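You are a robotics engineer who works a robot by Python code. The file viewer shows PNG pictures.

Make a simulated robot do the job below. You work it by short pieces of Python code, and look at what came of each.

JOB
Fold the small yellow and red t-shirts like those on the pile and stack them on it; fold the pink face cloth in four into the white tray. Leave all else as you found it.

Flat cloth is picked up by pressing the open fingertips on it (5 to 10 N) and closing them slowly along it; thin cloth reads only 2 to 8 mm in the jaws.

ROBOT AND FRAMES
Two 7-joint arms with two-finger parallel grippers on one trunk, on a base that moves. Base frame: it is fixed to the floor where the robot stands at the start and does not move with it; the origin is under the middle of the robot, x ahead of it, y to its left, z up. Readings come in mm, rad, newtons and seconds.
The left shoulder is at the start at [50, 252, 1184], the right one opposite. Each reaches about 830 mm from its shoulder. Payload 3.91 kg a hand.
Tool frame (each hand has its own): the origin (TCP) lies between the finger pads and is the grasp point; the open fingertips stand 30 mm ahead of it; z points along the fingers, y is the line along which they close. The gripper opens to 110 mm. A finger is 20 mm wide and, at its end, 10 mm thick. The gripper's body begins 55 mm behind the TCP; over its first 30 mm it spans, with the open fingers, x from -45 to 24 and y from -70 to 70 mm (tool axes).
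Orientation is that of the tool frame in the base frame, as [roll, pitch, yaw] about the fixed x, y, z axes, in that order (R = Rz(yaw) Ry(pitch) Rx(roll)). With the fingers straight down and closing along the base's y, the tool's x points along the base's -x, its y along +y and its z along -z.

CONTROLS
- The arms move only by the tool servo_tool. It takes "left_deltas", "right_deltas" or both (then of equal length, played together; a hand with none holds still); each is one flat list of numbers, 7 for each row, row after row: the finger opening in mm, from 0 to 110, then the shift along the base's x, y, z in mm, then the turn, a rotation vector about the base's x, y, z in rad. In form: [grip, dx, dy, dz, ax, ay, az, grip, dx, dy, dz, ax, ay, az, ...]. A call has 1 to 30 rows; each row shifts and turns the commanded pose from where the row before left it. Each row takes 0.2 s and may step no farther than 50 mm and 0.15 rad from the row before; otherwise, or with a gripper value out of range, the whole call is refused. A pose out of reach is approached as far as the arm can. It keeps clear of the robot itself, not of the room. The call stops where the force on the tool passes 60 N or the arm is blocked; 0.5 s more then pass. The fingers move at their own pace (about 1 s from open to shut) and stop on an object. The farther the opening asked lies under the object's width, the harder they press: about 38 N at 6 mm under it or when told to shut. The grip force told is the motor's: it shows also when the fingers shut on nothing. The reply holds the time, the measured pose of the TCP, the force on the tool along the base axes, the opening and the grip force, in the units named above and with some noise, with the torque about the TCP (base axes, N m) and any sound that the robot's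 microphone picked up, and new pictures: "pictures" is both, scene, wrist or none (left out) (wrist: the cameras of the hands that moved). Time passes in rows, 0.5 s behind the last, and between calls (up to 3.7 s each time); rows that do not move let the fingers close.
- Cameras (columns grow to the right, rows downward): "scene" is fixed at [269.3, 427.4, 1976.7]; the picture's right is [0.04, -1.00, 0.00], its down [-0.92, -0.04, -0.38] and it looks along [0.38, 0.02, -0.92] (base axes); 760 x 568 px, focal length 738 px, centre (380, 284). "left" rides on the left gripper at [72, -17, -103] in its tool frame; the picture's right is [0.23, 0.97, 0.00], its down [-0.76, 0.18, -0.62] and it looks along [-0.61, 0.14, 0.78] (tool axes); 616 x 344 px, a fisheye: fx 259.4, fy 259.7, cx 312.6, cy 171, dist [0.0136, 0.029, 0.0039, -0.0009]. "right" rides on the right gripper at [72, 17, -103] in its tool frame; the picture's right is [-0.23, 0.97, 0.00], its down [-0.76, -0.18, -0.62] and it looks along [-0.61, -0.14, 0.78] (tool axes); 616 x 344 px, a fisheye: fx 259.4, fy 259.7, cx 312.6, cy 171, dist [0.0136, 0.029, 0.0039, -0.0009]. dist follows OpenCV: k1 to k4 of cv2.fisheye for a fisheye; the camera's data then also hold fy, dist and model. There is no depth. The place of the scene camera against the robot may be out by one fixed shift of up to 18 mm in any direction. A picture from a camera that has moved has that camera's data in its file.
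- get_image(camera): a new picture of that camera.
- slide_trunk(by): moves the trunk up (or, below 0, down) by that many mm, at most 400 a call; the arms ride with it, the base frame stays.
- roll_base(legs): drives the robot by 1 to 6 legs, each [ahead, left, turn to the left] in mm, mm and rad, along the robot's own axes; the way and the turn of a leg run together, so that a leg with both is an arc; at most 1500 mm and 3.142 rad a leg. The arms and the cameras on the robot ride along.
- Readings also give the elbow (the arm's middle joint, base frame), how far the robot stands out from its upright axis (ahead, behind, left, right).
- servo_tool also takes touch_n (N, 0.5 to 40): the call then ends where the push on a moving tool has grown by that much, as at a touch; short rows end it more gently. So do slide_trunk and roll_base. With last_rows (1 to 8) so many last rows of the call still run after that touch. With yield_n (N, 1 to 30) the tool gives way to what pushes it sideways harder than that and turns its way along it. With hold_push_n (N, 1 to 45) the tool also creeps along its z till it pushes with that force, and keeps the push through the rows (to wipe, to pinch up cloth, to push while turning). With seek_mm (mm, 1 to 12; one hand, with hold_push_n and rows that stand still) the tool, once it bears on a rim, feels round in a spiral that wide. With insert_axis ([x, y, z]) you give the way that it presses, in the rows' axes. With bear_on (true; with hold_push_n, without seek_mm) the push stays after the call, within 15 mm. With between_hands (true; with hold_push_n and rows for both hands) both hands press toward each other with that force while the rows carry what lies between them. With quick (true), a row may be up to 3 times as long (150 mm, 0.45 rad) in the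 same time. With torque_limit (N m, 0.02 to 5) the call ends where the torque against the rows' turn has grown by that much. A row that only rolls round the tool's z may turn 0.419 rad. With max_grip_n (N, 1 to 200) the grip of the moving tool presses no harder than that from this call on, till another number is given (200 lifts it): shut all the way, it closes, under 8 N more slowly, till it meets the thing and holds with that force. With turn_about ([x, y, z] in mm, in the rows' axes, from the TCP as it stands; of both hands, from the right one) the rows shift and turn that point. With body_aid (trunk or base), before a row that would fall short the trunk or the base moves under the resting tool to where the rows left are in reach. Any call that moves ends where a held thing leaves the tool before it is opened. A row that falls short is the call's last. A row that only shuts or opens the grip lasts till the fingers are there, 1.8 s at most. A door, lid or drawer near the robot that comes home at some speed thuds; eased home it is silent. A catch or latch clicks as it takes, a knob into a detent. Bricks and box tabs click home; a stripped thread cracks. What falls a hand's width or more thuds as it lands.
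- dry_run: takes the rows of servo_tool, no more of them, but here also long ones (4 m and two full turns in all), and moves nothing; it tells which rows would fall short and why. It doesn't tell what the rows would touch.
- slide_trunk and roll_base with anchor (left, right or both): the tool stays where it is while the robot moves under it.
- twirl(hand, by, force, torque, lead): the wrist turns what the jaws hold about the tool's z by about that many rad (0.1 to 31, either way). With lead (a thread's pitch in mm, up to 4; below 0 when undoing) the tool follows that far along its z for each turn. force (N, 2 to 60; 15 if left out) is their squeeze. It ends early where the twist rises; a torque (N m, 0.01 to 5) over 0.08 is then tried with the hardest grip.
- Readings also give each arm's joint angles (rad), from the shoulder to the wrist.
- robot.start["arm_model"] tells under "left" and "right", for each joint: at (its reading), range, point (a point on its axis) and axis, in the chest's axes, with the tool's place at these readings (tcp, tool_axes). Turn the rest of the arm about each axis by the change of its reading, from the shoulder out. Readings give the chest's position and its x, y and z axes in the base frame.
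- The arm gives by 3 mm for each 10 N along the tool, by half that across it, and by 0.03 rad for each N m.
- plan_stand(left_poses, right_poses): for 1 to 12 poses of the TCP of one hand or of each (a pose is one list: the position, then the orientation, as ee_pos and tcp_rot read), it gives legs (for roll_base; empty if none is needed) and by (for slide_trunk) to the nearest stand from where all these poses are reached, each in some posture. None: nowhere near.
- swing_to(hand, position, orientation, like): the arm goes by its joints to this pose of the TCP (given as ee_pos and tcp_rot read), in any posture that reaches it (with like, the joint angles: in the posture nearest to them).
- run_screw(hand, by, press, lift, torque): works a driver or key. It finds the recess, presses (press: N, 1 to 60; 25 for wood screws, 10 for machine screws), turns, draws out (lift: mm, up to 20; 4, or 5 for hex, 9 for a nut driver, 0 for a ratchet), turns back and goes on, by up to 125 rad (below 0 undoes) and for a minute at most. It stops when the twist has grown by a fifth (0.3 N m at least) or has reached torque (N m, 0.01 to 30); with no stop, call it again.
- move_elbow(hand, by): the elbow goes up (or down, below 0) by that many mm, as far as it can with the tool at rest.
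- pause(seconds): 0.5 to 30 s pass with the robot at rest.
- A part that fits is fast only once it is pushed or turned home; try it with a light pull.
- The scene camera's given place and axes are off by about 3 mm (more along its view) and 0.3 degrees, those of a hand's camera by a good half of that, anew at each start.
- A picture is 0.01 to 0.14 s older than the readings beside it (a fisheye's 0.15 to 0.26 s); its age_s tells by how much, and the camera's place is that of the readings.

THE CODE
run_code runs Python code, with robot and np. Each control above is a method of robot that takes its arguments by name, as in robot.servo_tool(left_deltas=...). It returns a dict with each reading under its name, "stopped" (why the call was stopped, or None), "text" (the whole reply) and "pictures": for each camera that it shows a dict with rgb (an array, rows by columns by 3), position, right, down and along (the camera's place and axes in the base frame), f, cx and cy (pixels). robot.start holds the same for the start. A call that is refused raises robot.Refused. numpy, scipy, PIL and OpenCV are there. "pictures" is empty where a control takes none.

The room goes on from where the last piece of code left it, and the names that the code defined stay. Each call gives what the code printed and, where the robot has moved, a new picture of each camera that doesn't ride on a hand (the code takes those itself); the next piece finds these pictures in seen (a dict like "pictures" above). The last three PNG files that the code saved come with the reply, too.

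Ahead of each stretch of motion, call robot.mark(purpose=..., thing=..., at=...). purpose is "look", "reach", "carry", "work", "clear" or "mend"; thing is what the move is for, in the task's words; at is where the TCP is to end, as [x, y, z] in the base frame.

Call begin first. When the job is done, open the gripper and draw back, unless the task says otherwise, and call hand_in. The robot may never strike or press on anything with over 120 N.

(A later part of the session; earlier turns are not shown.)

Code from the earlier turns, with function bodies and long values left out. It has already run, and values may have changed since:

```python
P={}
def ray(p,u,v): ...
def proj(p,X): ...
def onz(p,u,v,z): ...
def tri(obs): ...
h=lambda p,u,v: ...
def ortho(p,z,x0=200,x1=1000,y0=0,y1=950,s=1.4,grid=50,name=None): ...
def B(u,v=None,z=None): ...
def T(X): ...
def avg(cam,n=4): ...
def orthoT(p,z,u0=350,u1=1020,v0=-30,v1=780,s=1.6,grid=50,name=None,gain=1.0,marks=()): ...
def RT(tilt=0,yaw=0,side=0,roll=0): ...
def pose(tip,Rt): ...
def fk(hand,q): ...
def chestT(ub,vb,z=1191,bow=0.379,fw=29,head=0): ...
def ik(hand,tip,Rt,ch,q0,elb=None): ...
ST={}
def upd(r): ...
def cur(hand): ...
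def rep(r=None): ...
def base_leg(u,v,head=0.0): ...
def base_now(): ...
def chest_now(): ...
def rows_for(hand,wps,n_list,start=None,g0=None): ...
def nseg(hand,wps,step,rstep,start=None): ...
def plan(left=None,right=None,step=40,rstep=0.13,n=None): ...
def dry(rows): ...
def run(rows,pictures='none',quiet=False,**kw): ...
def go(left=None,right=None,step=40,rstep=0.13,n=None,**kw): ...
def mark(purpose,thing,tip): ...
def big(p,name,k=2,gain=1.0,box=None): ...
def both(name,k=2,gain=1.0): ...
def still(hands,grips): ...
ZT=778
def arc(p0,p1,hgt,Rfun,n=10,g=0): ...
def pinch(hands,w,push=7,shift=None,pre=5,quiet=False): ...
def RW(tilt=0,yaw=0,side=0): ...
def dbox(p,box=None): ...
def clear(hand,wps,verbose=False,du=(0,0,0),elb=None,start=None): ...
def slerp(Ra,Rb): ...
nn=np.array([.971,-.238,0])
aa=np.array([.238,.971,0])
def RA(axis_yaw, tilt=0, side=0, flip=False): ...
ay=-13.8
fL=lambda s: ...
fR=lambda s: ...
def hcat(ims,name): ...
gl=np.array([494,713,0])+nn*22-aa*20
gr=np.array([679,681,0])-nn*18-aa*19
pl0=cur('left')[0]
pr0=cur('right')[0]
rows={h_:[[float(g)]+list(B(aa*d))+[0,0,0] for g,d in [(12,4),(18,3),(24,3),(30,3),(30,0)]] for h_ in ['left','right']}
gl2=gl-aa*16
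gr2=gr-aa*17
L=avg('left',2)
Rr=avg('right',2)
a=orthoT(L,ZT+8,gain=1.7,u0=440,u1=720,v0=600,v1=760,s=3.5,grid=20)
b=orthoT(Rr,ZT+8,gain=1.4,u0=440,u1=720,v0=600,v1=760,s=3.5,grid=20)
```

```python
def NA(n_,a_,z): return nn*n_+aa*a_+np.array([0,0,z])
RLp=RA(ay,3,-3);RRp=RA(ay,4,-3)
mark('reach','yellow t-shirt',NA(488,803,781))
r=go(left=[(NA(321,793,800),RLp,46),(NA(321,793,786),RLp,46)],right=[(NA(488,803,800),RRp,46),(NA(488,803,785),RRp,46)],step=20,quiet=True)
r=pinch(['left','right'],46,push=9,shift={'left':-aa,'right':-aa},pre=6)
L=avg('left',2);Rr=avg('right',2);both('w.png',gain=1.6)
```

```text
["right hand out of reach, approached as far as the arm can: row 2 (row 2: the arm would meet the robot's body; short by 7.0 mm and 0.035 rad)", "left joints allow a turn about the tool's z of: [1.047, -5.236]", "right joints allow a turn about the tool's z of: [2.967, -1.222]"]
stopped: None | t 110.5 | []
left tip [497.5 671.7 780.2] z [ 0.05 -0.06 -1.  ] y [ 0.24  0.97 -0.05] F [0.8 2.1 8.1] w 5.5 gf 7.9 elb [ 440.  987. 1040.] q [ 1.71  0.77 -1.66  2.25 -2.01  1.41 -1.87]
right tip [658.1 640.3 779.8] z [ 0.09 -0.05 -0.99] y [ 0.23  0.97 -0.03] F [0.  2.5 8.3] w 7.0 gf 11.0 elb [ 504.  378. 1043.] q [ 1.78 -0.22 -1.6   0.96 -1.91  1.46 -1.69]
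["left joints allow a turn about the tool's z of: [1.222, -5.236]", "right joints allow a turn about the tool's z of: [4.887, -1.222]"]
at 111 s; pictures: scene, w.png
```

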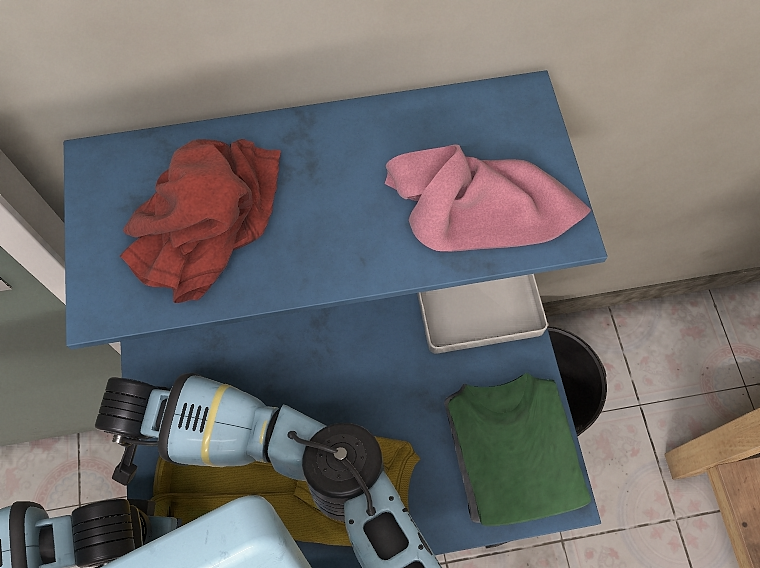

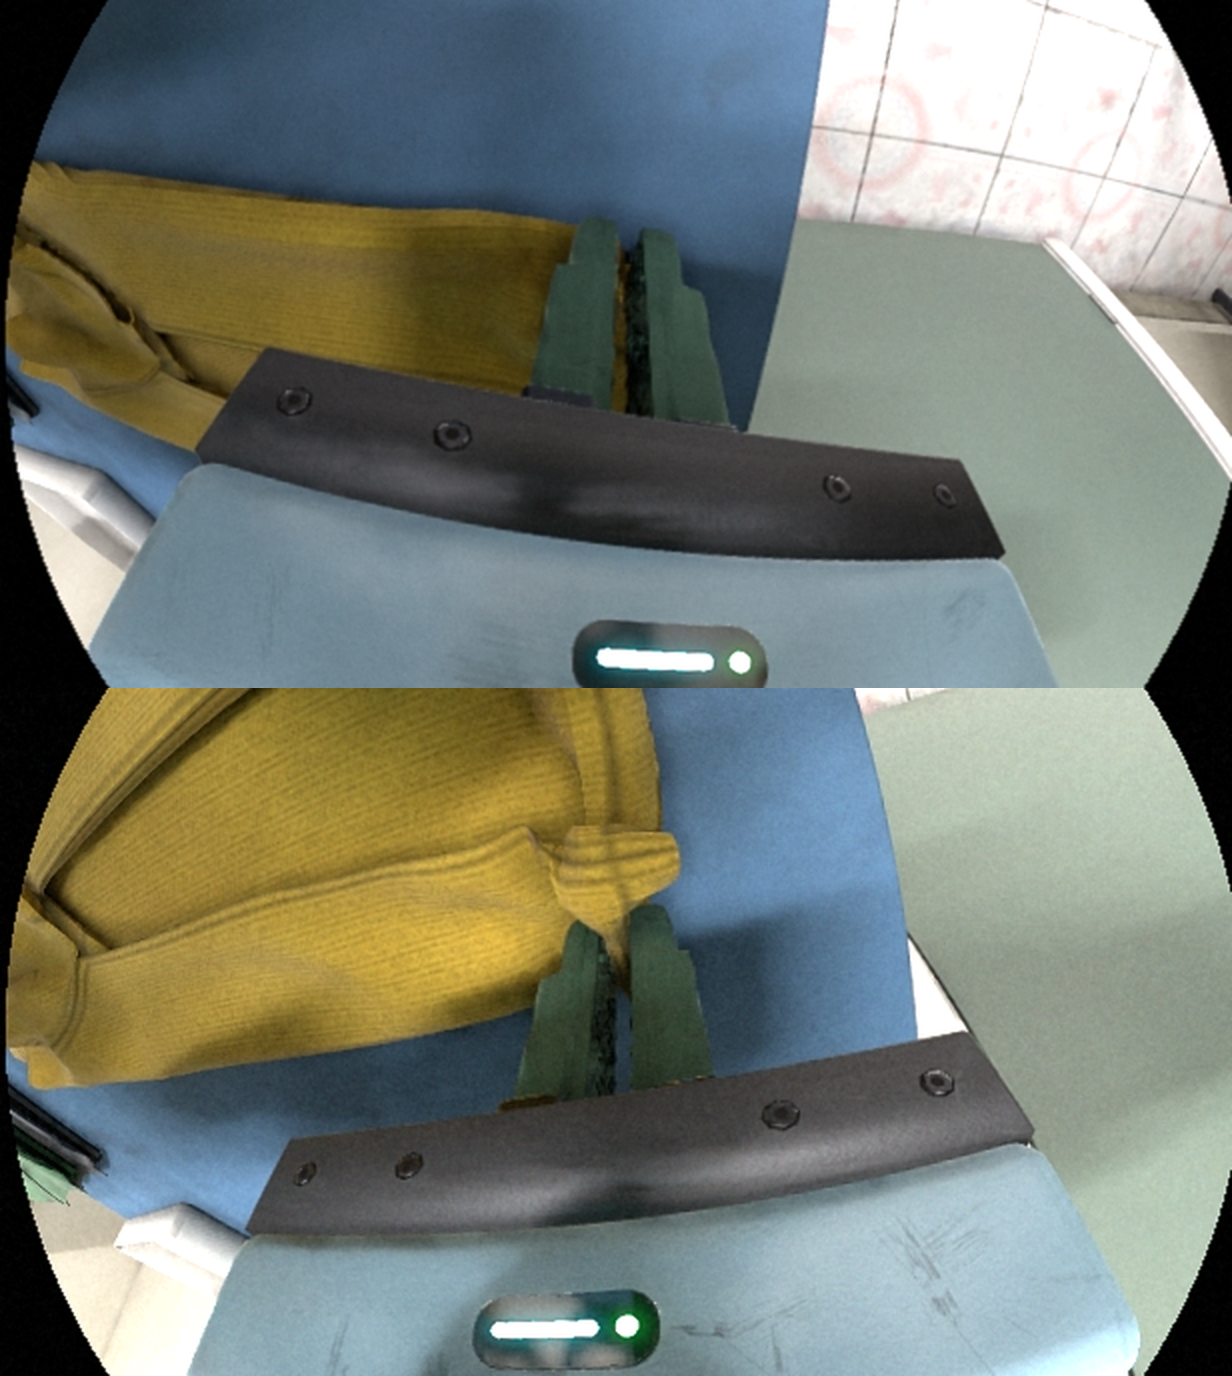

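```python
pl0=cur('left')[0];pr0=cur('right')[0]; nL,nR=pl0@nn,pr0@nn; print(nL,nR)
mark('work','yellow t-shirt',NA(nR,447,805))
lw=[(pl0-aa*6+[0,0,28],RA(ay,7,0),0),(pl0-aa*26+[0,0,56],RA(ay,11,5),0),(pl0-aa*58+[0,0,76],RA(ay,12,10),0)]
rw=[(pr0-aa*6+[0,0,28],RA(ay,8,0),0),(pr0-aa*28+[0,0,56],RA(ay,11,5),0),(pr0-aa*62+[0,0,76],RA(ay,11,10),0)]
clear('right',rw)
r=go(lw,rw,step=20)
if ST['left_grip_width']>3 and ST['right_grip_width']>3:
    (ub,vb),hd=base_now()
    r=upd(robot.roll_base(legs=[base_leg(ub-aa[0]*195,vb-aa[1]*195,hd)])); rep(r); print(base_now())
S=avg('scene',2);L=avg('left',2);Rr=avg('right',2);both('w.png',gain=1.4)
orthoT(S,ZT+6,gain=1.7,u0=380,u1=720,v0=220,v1=760,s=2.6,name='b.png',grid=20)
```

```text
323.1601682305566 486.59258776022506
right shelf clearance 41.0 ik err 0.0 body over table 110.0
stopped: None | t 112.4 | []
left tip [483.4 615.2 852.9] z [ 0.23  0.12 -0.96] y [0.23 0.96 0.18] F [ 0.5  0.2 -0.4] w 5.2 gf 5.9 elb [ 506.  888. 1076.] q [ 1.89  0.42 -1.66  2.33 -1.97  1.75 -1.5 ]
right tip [643.9 577.7 851.8] z [ 0.22  0.12 -0.97] y [0.24 0.96 0.17] F [-0.   0.8 -0.7] w 6.7 gf 10.1 elb [ 525.  251. 1066.] q [ 1.86  0.16 -1.53  1.6  -1.97  1.44 -1.43]
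["left joints allow a turn about the tool's z of: [1.571, -4.538]", "right joints allow a turn about the tool's z of: [4.887, -1.571]"]
stopped: None | t 115.0 | []
left tip [438.2 427.5 852.5] z [ 0.23  0.12 -0.97] y [0.23 0.96 0.17] F [ 0.2  0.5 -0.3] w 5.2 gf 6.3 elb [ 461.  700. 1075.] q [ 1.89  0.43 -1.66  2.33 -1.97  1.75 -1.5 ]
right tip [598.7 389.7 851.5] z [ 0.22  0.12 -0.97] y [0.24 0.96 0.17] F [-0.5  0.5 -0.6] w 6.7 gf 10.2 elb [ 481.   62. 1066.] q [ 1.86  0.16 -1.53  1.6  -1.97  1.44 -1.43]
(array([ 88.9, 333.8]), np.float64(0.006))
at 115 s; pictures: scene, w.png, b.png
```

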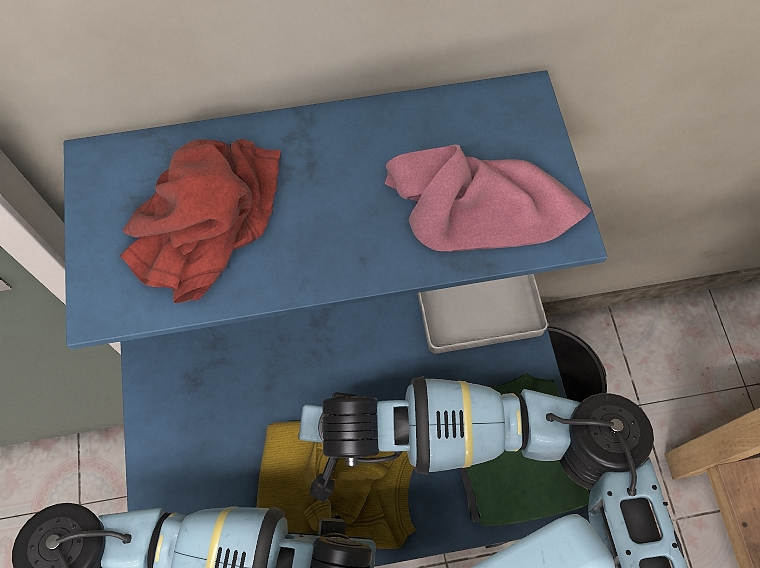

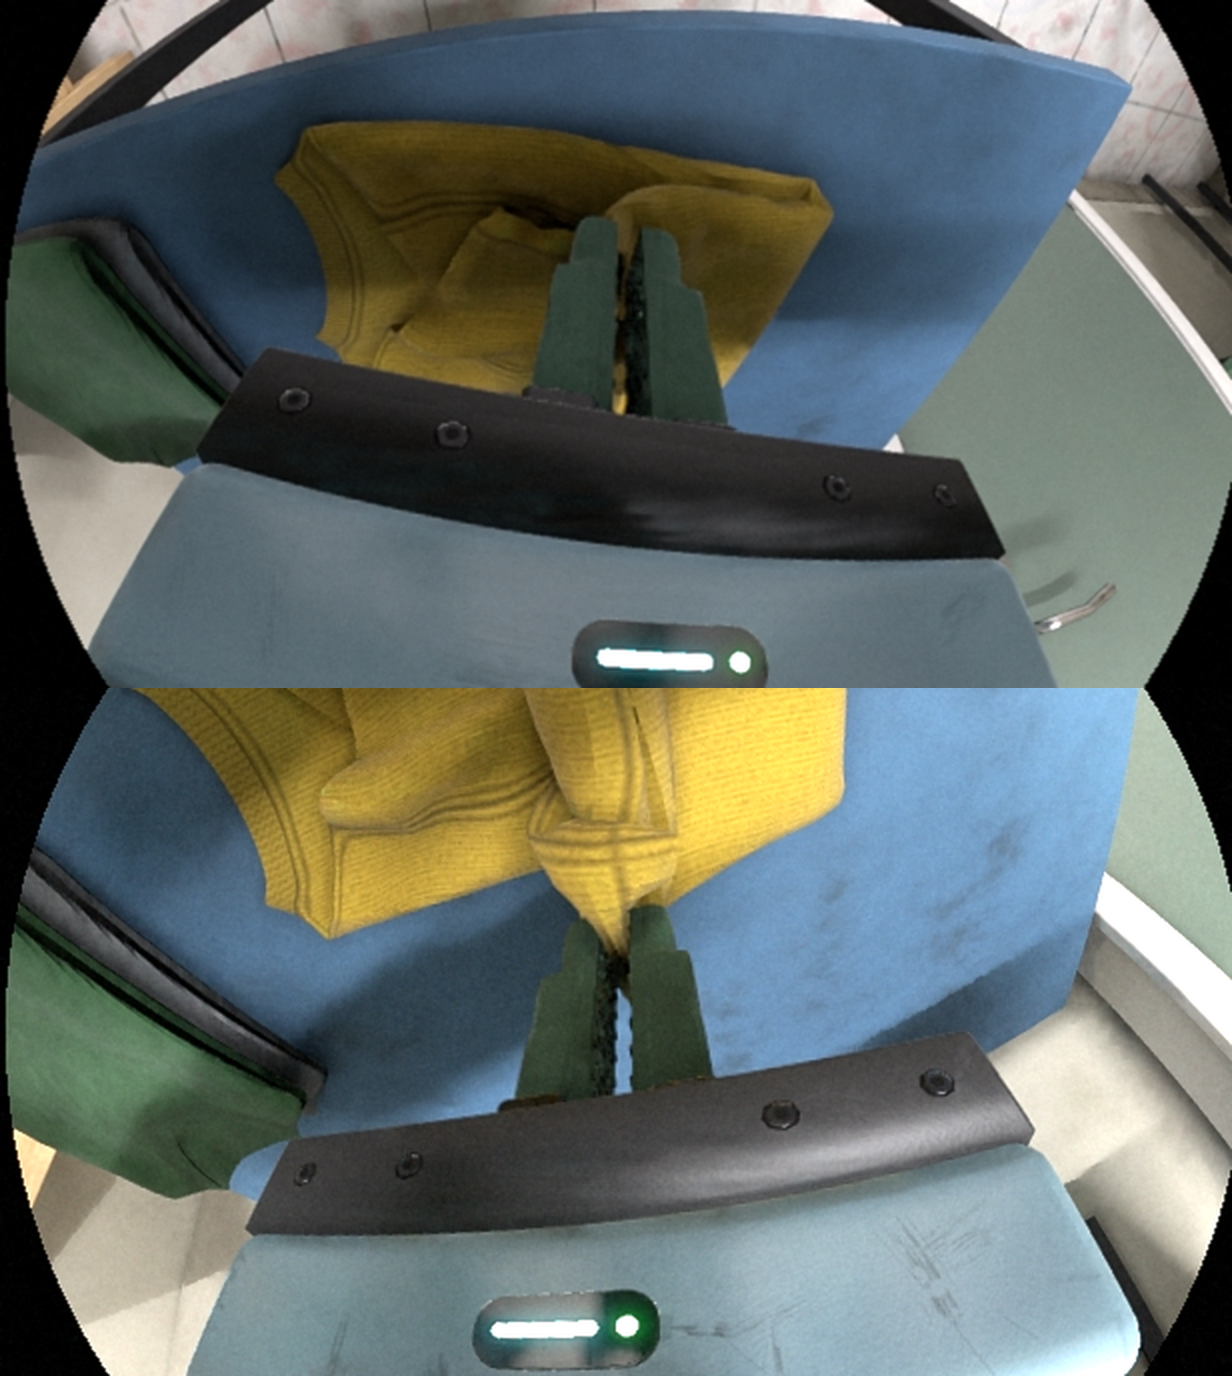

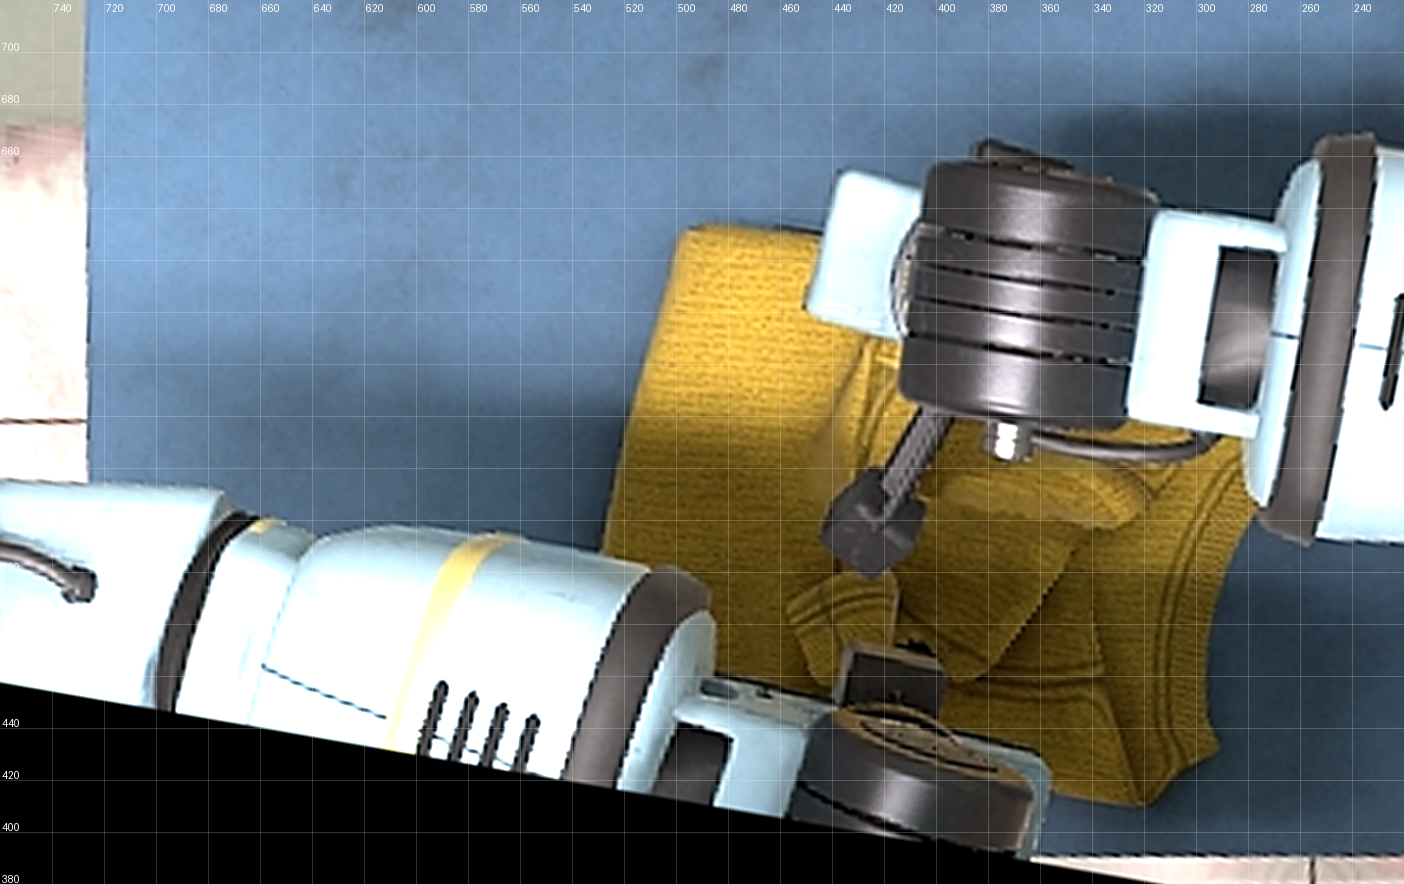

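```python
for sd in [28,22,16]:
    lw=[(NA(323,480,842),RA(ay,8,10+(sd-10)*.5),0),(NA(323,455,820),RA(ay,6,sd),0),(NA(323,446,802),RA(ay,6,sd),0)]
    rw=[(NA(487,480,842),RA(ay,8,20),0),(NA(487,455,820),RA(ay,6,30),0),(NA(487,446,802),RA(ay,6,30),0)]
    rows=plan(lw,rw,step=16); d=dry(rows)
    if 'every row' in d['text']: break
else: raise SystemExit
print(sd)
r=run(rows)
S=avg('scene',2);L=avg('left',2);Rr=avg('right',2);both('w.png',gain=1.4)
orthoT(S,ZT+6,gain=1.7,u0=380,u1=720,v0=220,v1=600,s=2.6,name='b.png',grid=20)
```

```text
dry(8 rows): every row is in reach
28
stopped: None | t 117.3 | []
left tip [420.  355.3 802. ] z [ 0.21  0.43 -0.88] y [0.21 0.86 0.47] F [0.  0.5 0. ] w 5.2 gf 5.6 elb [ 478.  523. 1122.] q [ 2.07 -0.12 -2.    1.92 -1.69  1.65 -1.35]
right tip [579.  315.6 802. ] z [ 0.22  0.46 -0.86] y [0.21 0.84 0.5 ] F [-0.6  0.7 -0.9] w 6.7 gf 9.8 elb [ 422.  -74. 1009.] q [ 1.62  0.59 -1.47  1.9  -2.06  1.02 -1.54]
["left joints allow a turn about the tool's z of: [1.571, -4.363]", "right joints allow a turn about the tool's z of: [5.411, -2.443]"]
at 119 s; pictures: scene, w.png, b.png
```

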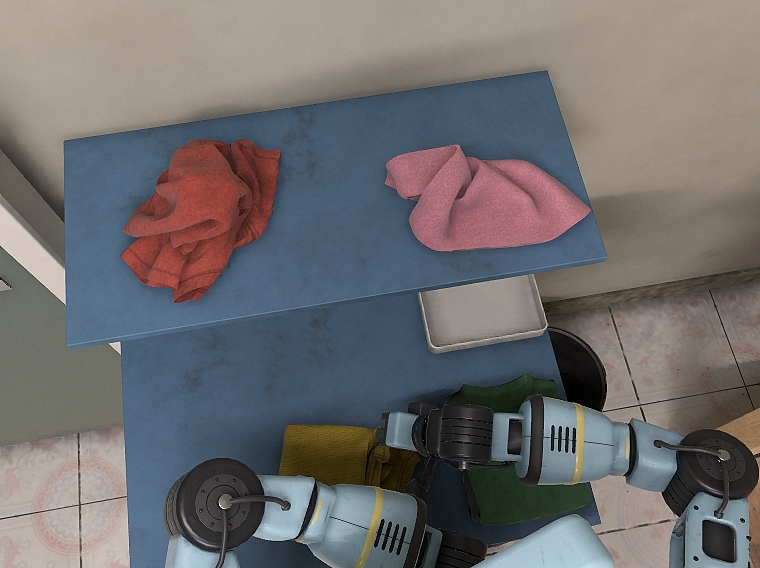

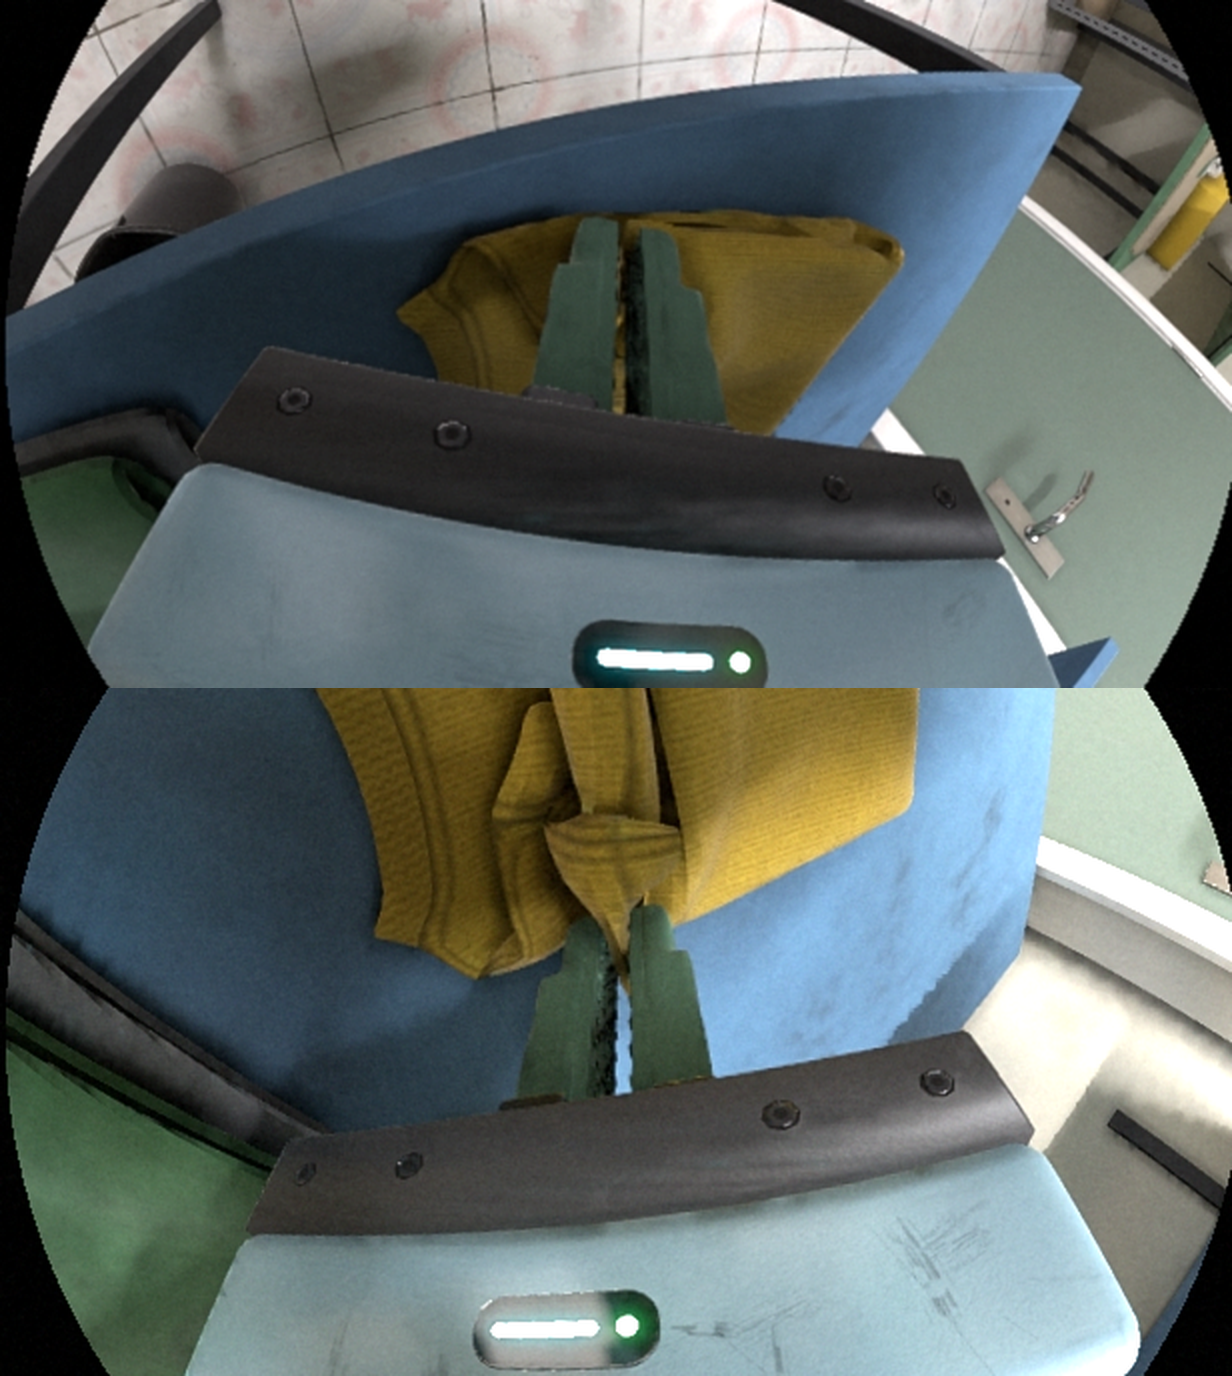

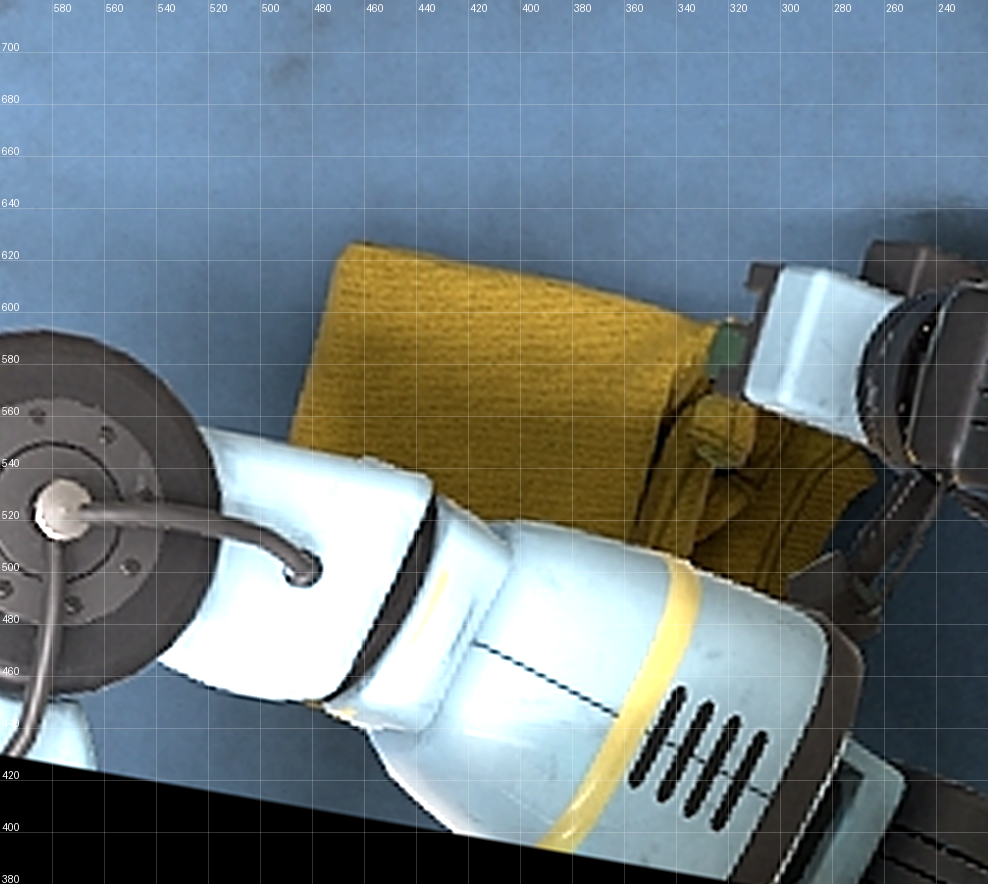

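```python
mark('clear','yellow t-shirt',NA(487,385,850))
lw=[(NA(323,444,804),RA(ay,6,26),26),(NA(323,388,799),RA(ay,6,5),26),(NA(323,385,850),RA(ay,4,0),40)]
rw=[(NA(487,444,804),RA(ay,6,28),26),(NA(487,388,799),RA(ay,6,5),26),(NA(487,385,850),RA(ay,4,0),40)]
r=go(lw,rw,step=25,n=[3,6,2])
S=avg('scene',2);L=avg('left',2);Rr=avg('right',2);both('w.png',gain=1.4)
a=orthoT(L,ZT+12,gain=1.8,u0=380,u1=660,v0=240,v1=540,s=2.4,grid=20);b=orthoT(Rr,ZT+12,gain=1.3,u0=380,u1=660,v0=240,v1=540,s=2.4,grid=20);hcat([a,b],'a.png')
```

```text
stopped: None | t 122.3 | []
left tip [404.8 297.6 850.5] z [ 0.07 -0.01 -1.  ] y [0.24 0.97 0.01] F [ 0.3 -0.1 -0.4] w 40.0 gf 0.1 elb [ 484.  588. 1127.] q [ 2.06  0.08 -1.77  2.07 -1.72  1.41 -1.38]
right tip [564.4 258.9 849.9] z [ 0.07 -0.02 -1.  ] y [ 0.24  0.97 -0.01] F [-0.1  0.6 -0.4] w 40.3 gf 0.1 elb [ 462.  -32. 1073.] q [ 1.87  0.45 -1.53  1.83 -1.81  1.58 -1.52]
["left joints allow a turn about the tool's z of: [1.571, -4.538]", "right joints allow a turn about the tool's z of: [4.712, -1.396]"]
at 122 s; pictures: scene, w.png, a.png
```

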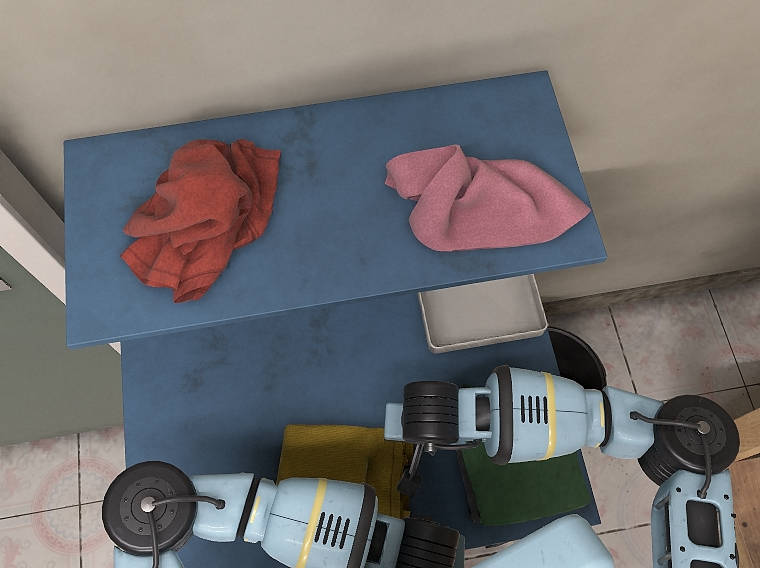

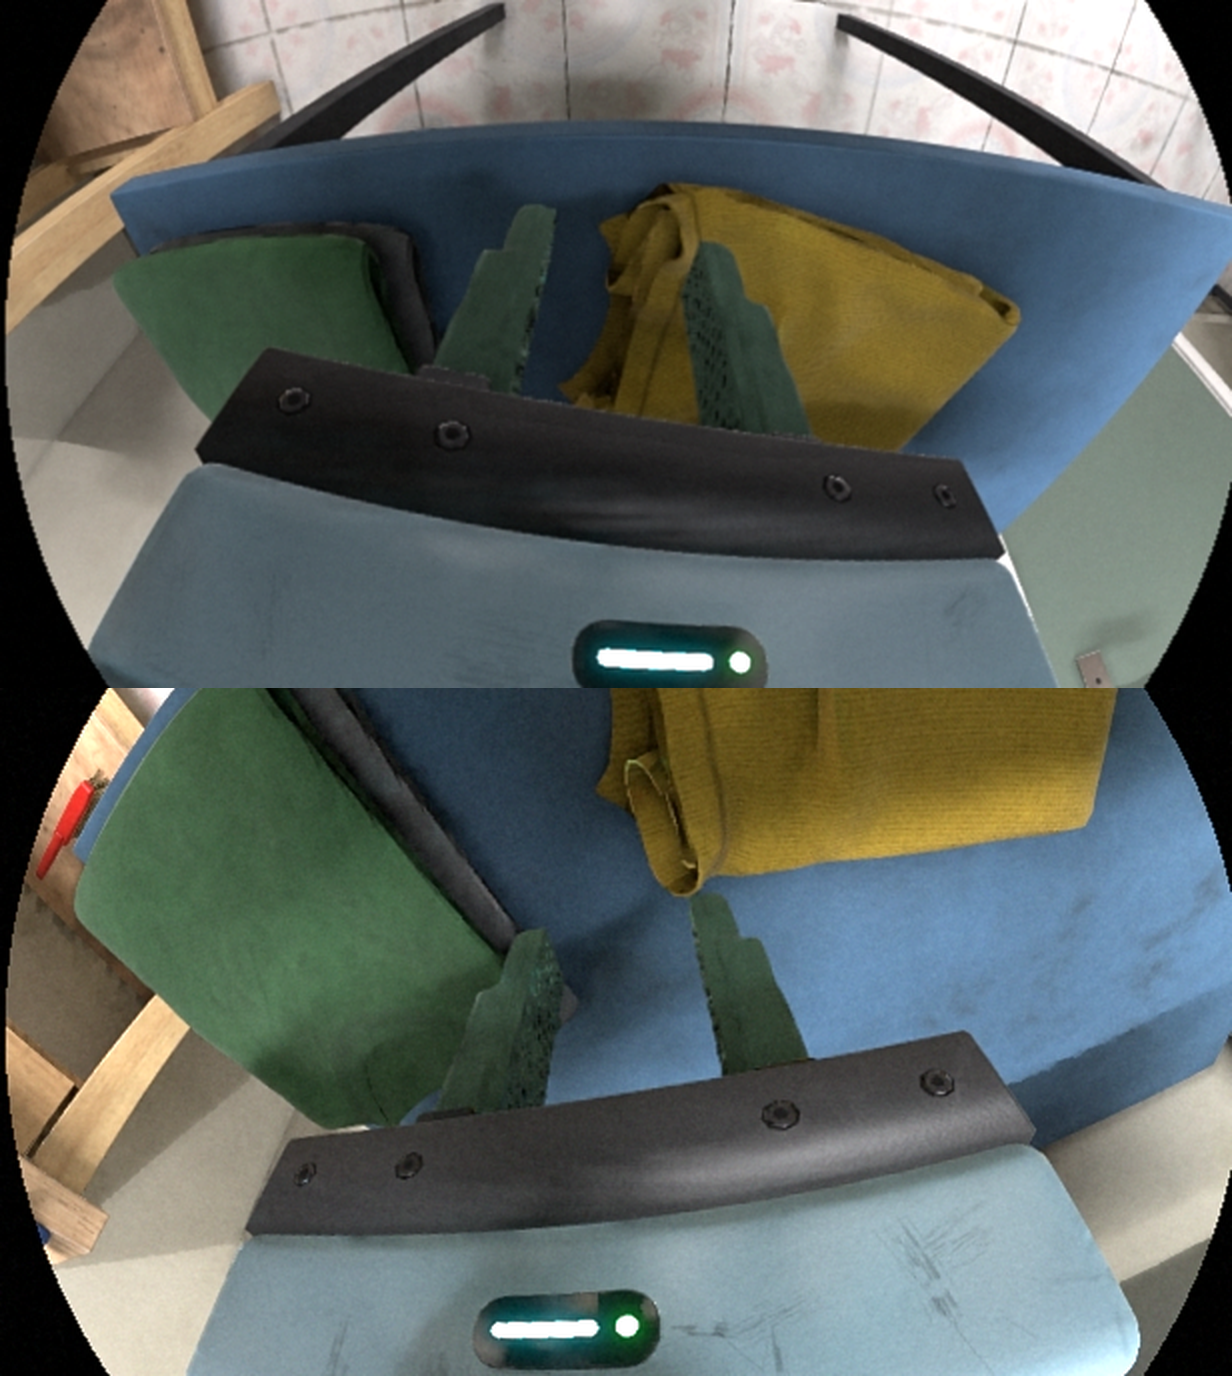

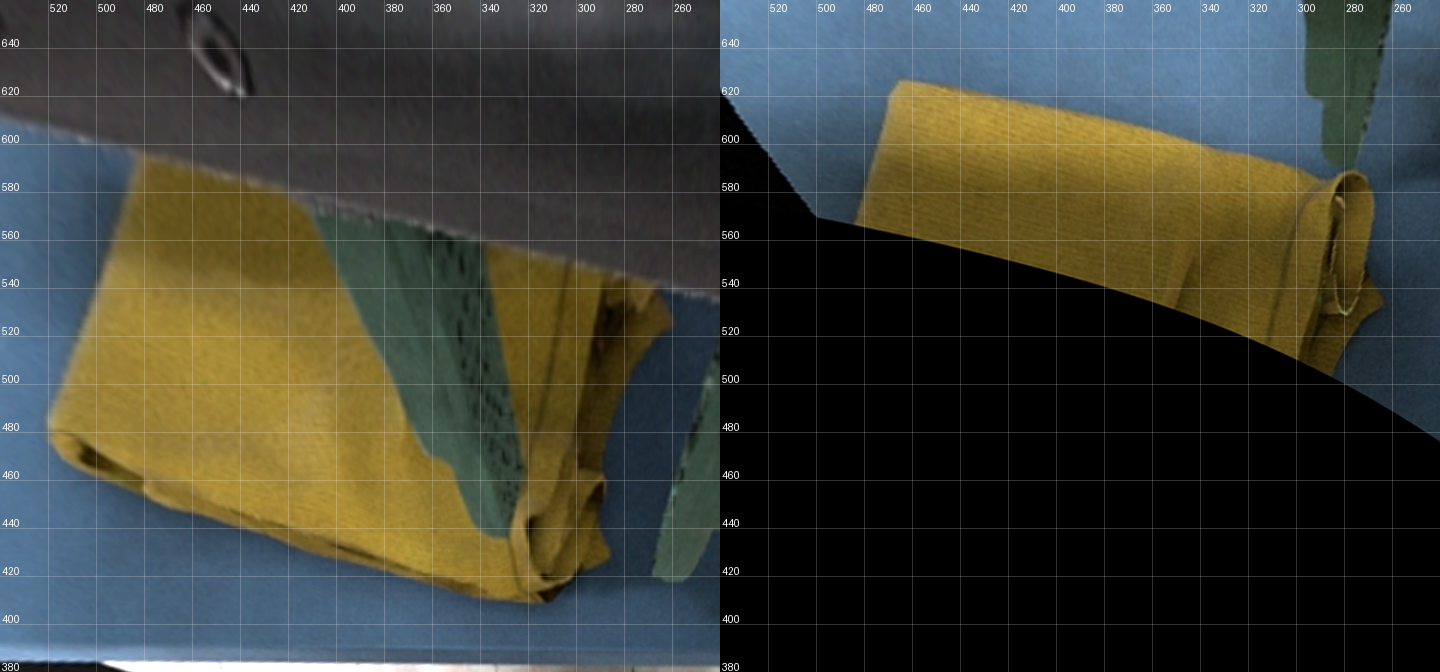

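```python
S0,L0,R0p=P['scene'],P['left'],P['right']
print('vise',[T(tri([h(L0,*a),h(R0p,*b)])[0]).round() for a,b in [((72,160),(343,322)),((170,248),(497,370))]])
print('bench beam end',T(tri([h(L0,366,90),h(R0p,528,160),h(S0,1338,930)])[0]).round())
for z in [800,850,900]: print(z,'bench edge',T(onz(R0p,205/2,5/2,z)).round(),T(onz(R0p,420/2,265/2,z)).round(),T(onz(L0,125/2,0,z)).round(),T(onz(L0,188/2,255/2,z)).round())
Sx=dict(S0); Sx['position']=S0['position']+B(3,-6,6)
print('green near-left',tri([h(L,368,237),(Sx,482,525)]),T(tri([h(L,368,237),(Sx,482,525)])[0]))
print('green near-right',T(tri([h(L,116,272),h(Rr,80,915-688),(Sx,589,503)])[0]))
print('green far-left',T(tri([h(Rr,505,960-688),(Sx,449,403)])[0]))
S=avg('scene',2)
orthoT(S0,808,gain=1.6,u0=380,u1=720,v0=-30,v1=260,s=3,name='b.png',grid=20)
```

```text
vise [array([ 397., -485.,  904.]), array([ 543., -325.,  923.])]
bench beam end [ 528. -453.  -18.]
800 bench edge [ -47. -443.  800.] [ 411. -401.  800.] [ 213. -394.  800.] [ 622. -443.  800.]
850 bench edge [ -24. -405.  850.] [ 396. -367.  850.] [ 221. -338.  850.] [ 596. -384.  850.]
900 bench edge [  -0. -367.  900.] [ 382. -332.  900.] [ 229. -283.  900.] [ 571. -324.  900.]
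green near-left (array([374.3, 271.3, 797.8]), [1.3, 1.3]) [423.83 184.6  797.8 ]
green near-right [427.56  13.91 804.3 ]
green far-left [613.1  179.74 753.9 ]
at 122 s; pictures: b.png
```

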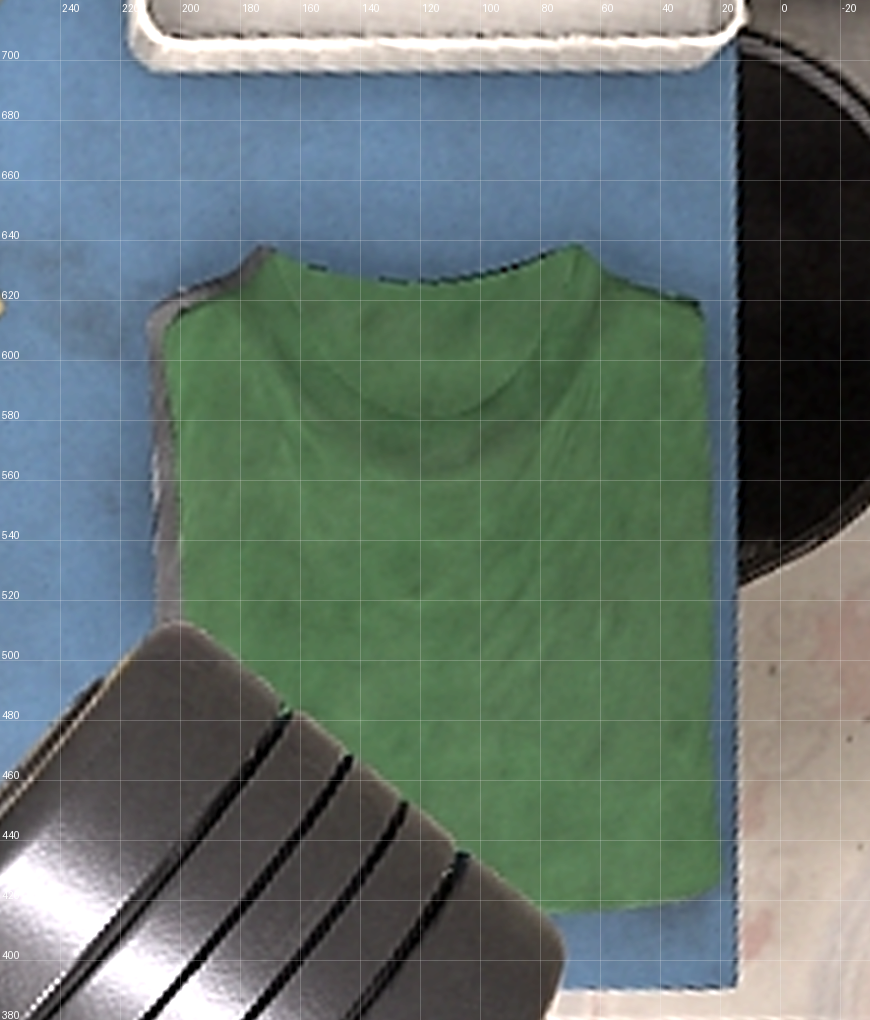

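```python
RLp=RA(ay,6,5.5);RRp=RA(ay,-5,5.5)
lw=[(NA(335,409,815),RLp,56),(NA(335,409,790),RLp,56)];rw=[(NA(473,411,815),RRp,56),(NA(473,411,789),RRp,56)]
rows=plan(lw,rw,step=20); d=dry(rows)
if 'every row' in d['text']:
    mark('reach','yellow t-shirt',NA(473,411,783))
    r=run(rows)
    L=avg('left',1);Rr=avg('right',1);both('w0.png',gain=1.6)
    r=pinch(['left','right'],56,push=9,shift={'left':aa,'right':aa},pre=7)
    L=avg('left',2);Rr=avg('right',2);both('w.png',gain=1.6)
```

```text
dry(5 rows): every row is in reach
stopped: None | t 123.8 | []
left tip [422.4 317.5 789.3] z [ 0.13  0.06 -0.99] y [0.23 0.97 0.09] F [-0.3 -0.  -0.1] w 56.2 gf 0.0 elb [ 484.  584. 1100.] q [ 1.99  0.07 -1.92  2.01 -1.87  1.4  -1.39]
right tip [556.9 287.1 788.6] z [-0.06  0.11 -0.99] y [0.24 0.97 0.1 ] F [-0.3  0.5 -0.1] w 55.5 gf 0.1 elb [ 453.  -23. 1030.] q [ 1.73  0.42 -1.52  1.69 -1.78  1.44 -1.64]
["left joints allow a turn about the tool's z of: [1.571, -4.712]", "right joints allow a turn about the tool's z of: [4.887, -1.396]"]
stopped: None | t 128.3 | []
left tip [428.8 342.  784.1] z [ 0.13  0.06 -0.99] y [0.24 0.97 0.09] F [ 0.7 -2.1  6.6] w 5.2 gf 37.9 elb [ 483.  610. 1100.] q [ 2.    0.14 -1.94  2.06 -1.91  1.37 -1.41]
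right tip [561.4 312.4 782.7] z [-0.06  0.11 -0.99] y [0.24 0.97 0.1 ] F [-2.3 -1.6  9. ] w 7.4 gf 22.7 elb [ 460.    2. 1025.] q [ 1.72  0.34 -1.52  1.62 -1.79  1.43 -1.63]
["left joints allow a turn about the tool's z of: [1.571, -4.712]", "right joints allow a turn about the tool's z of: [4.887, -1.396]"]
at 130 s; pictures: scene, w0.png, w.png
```

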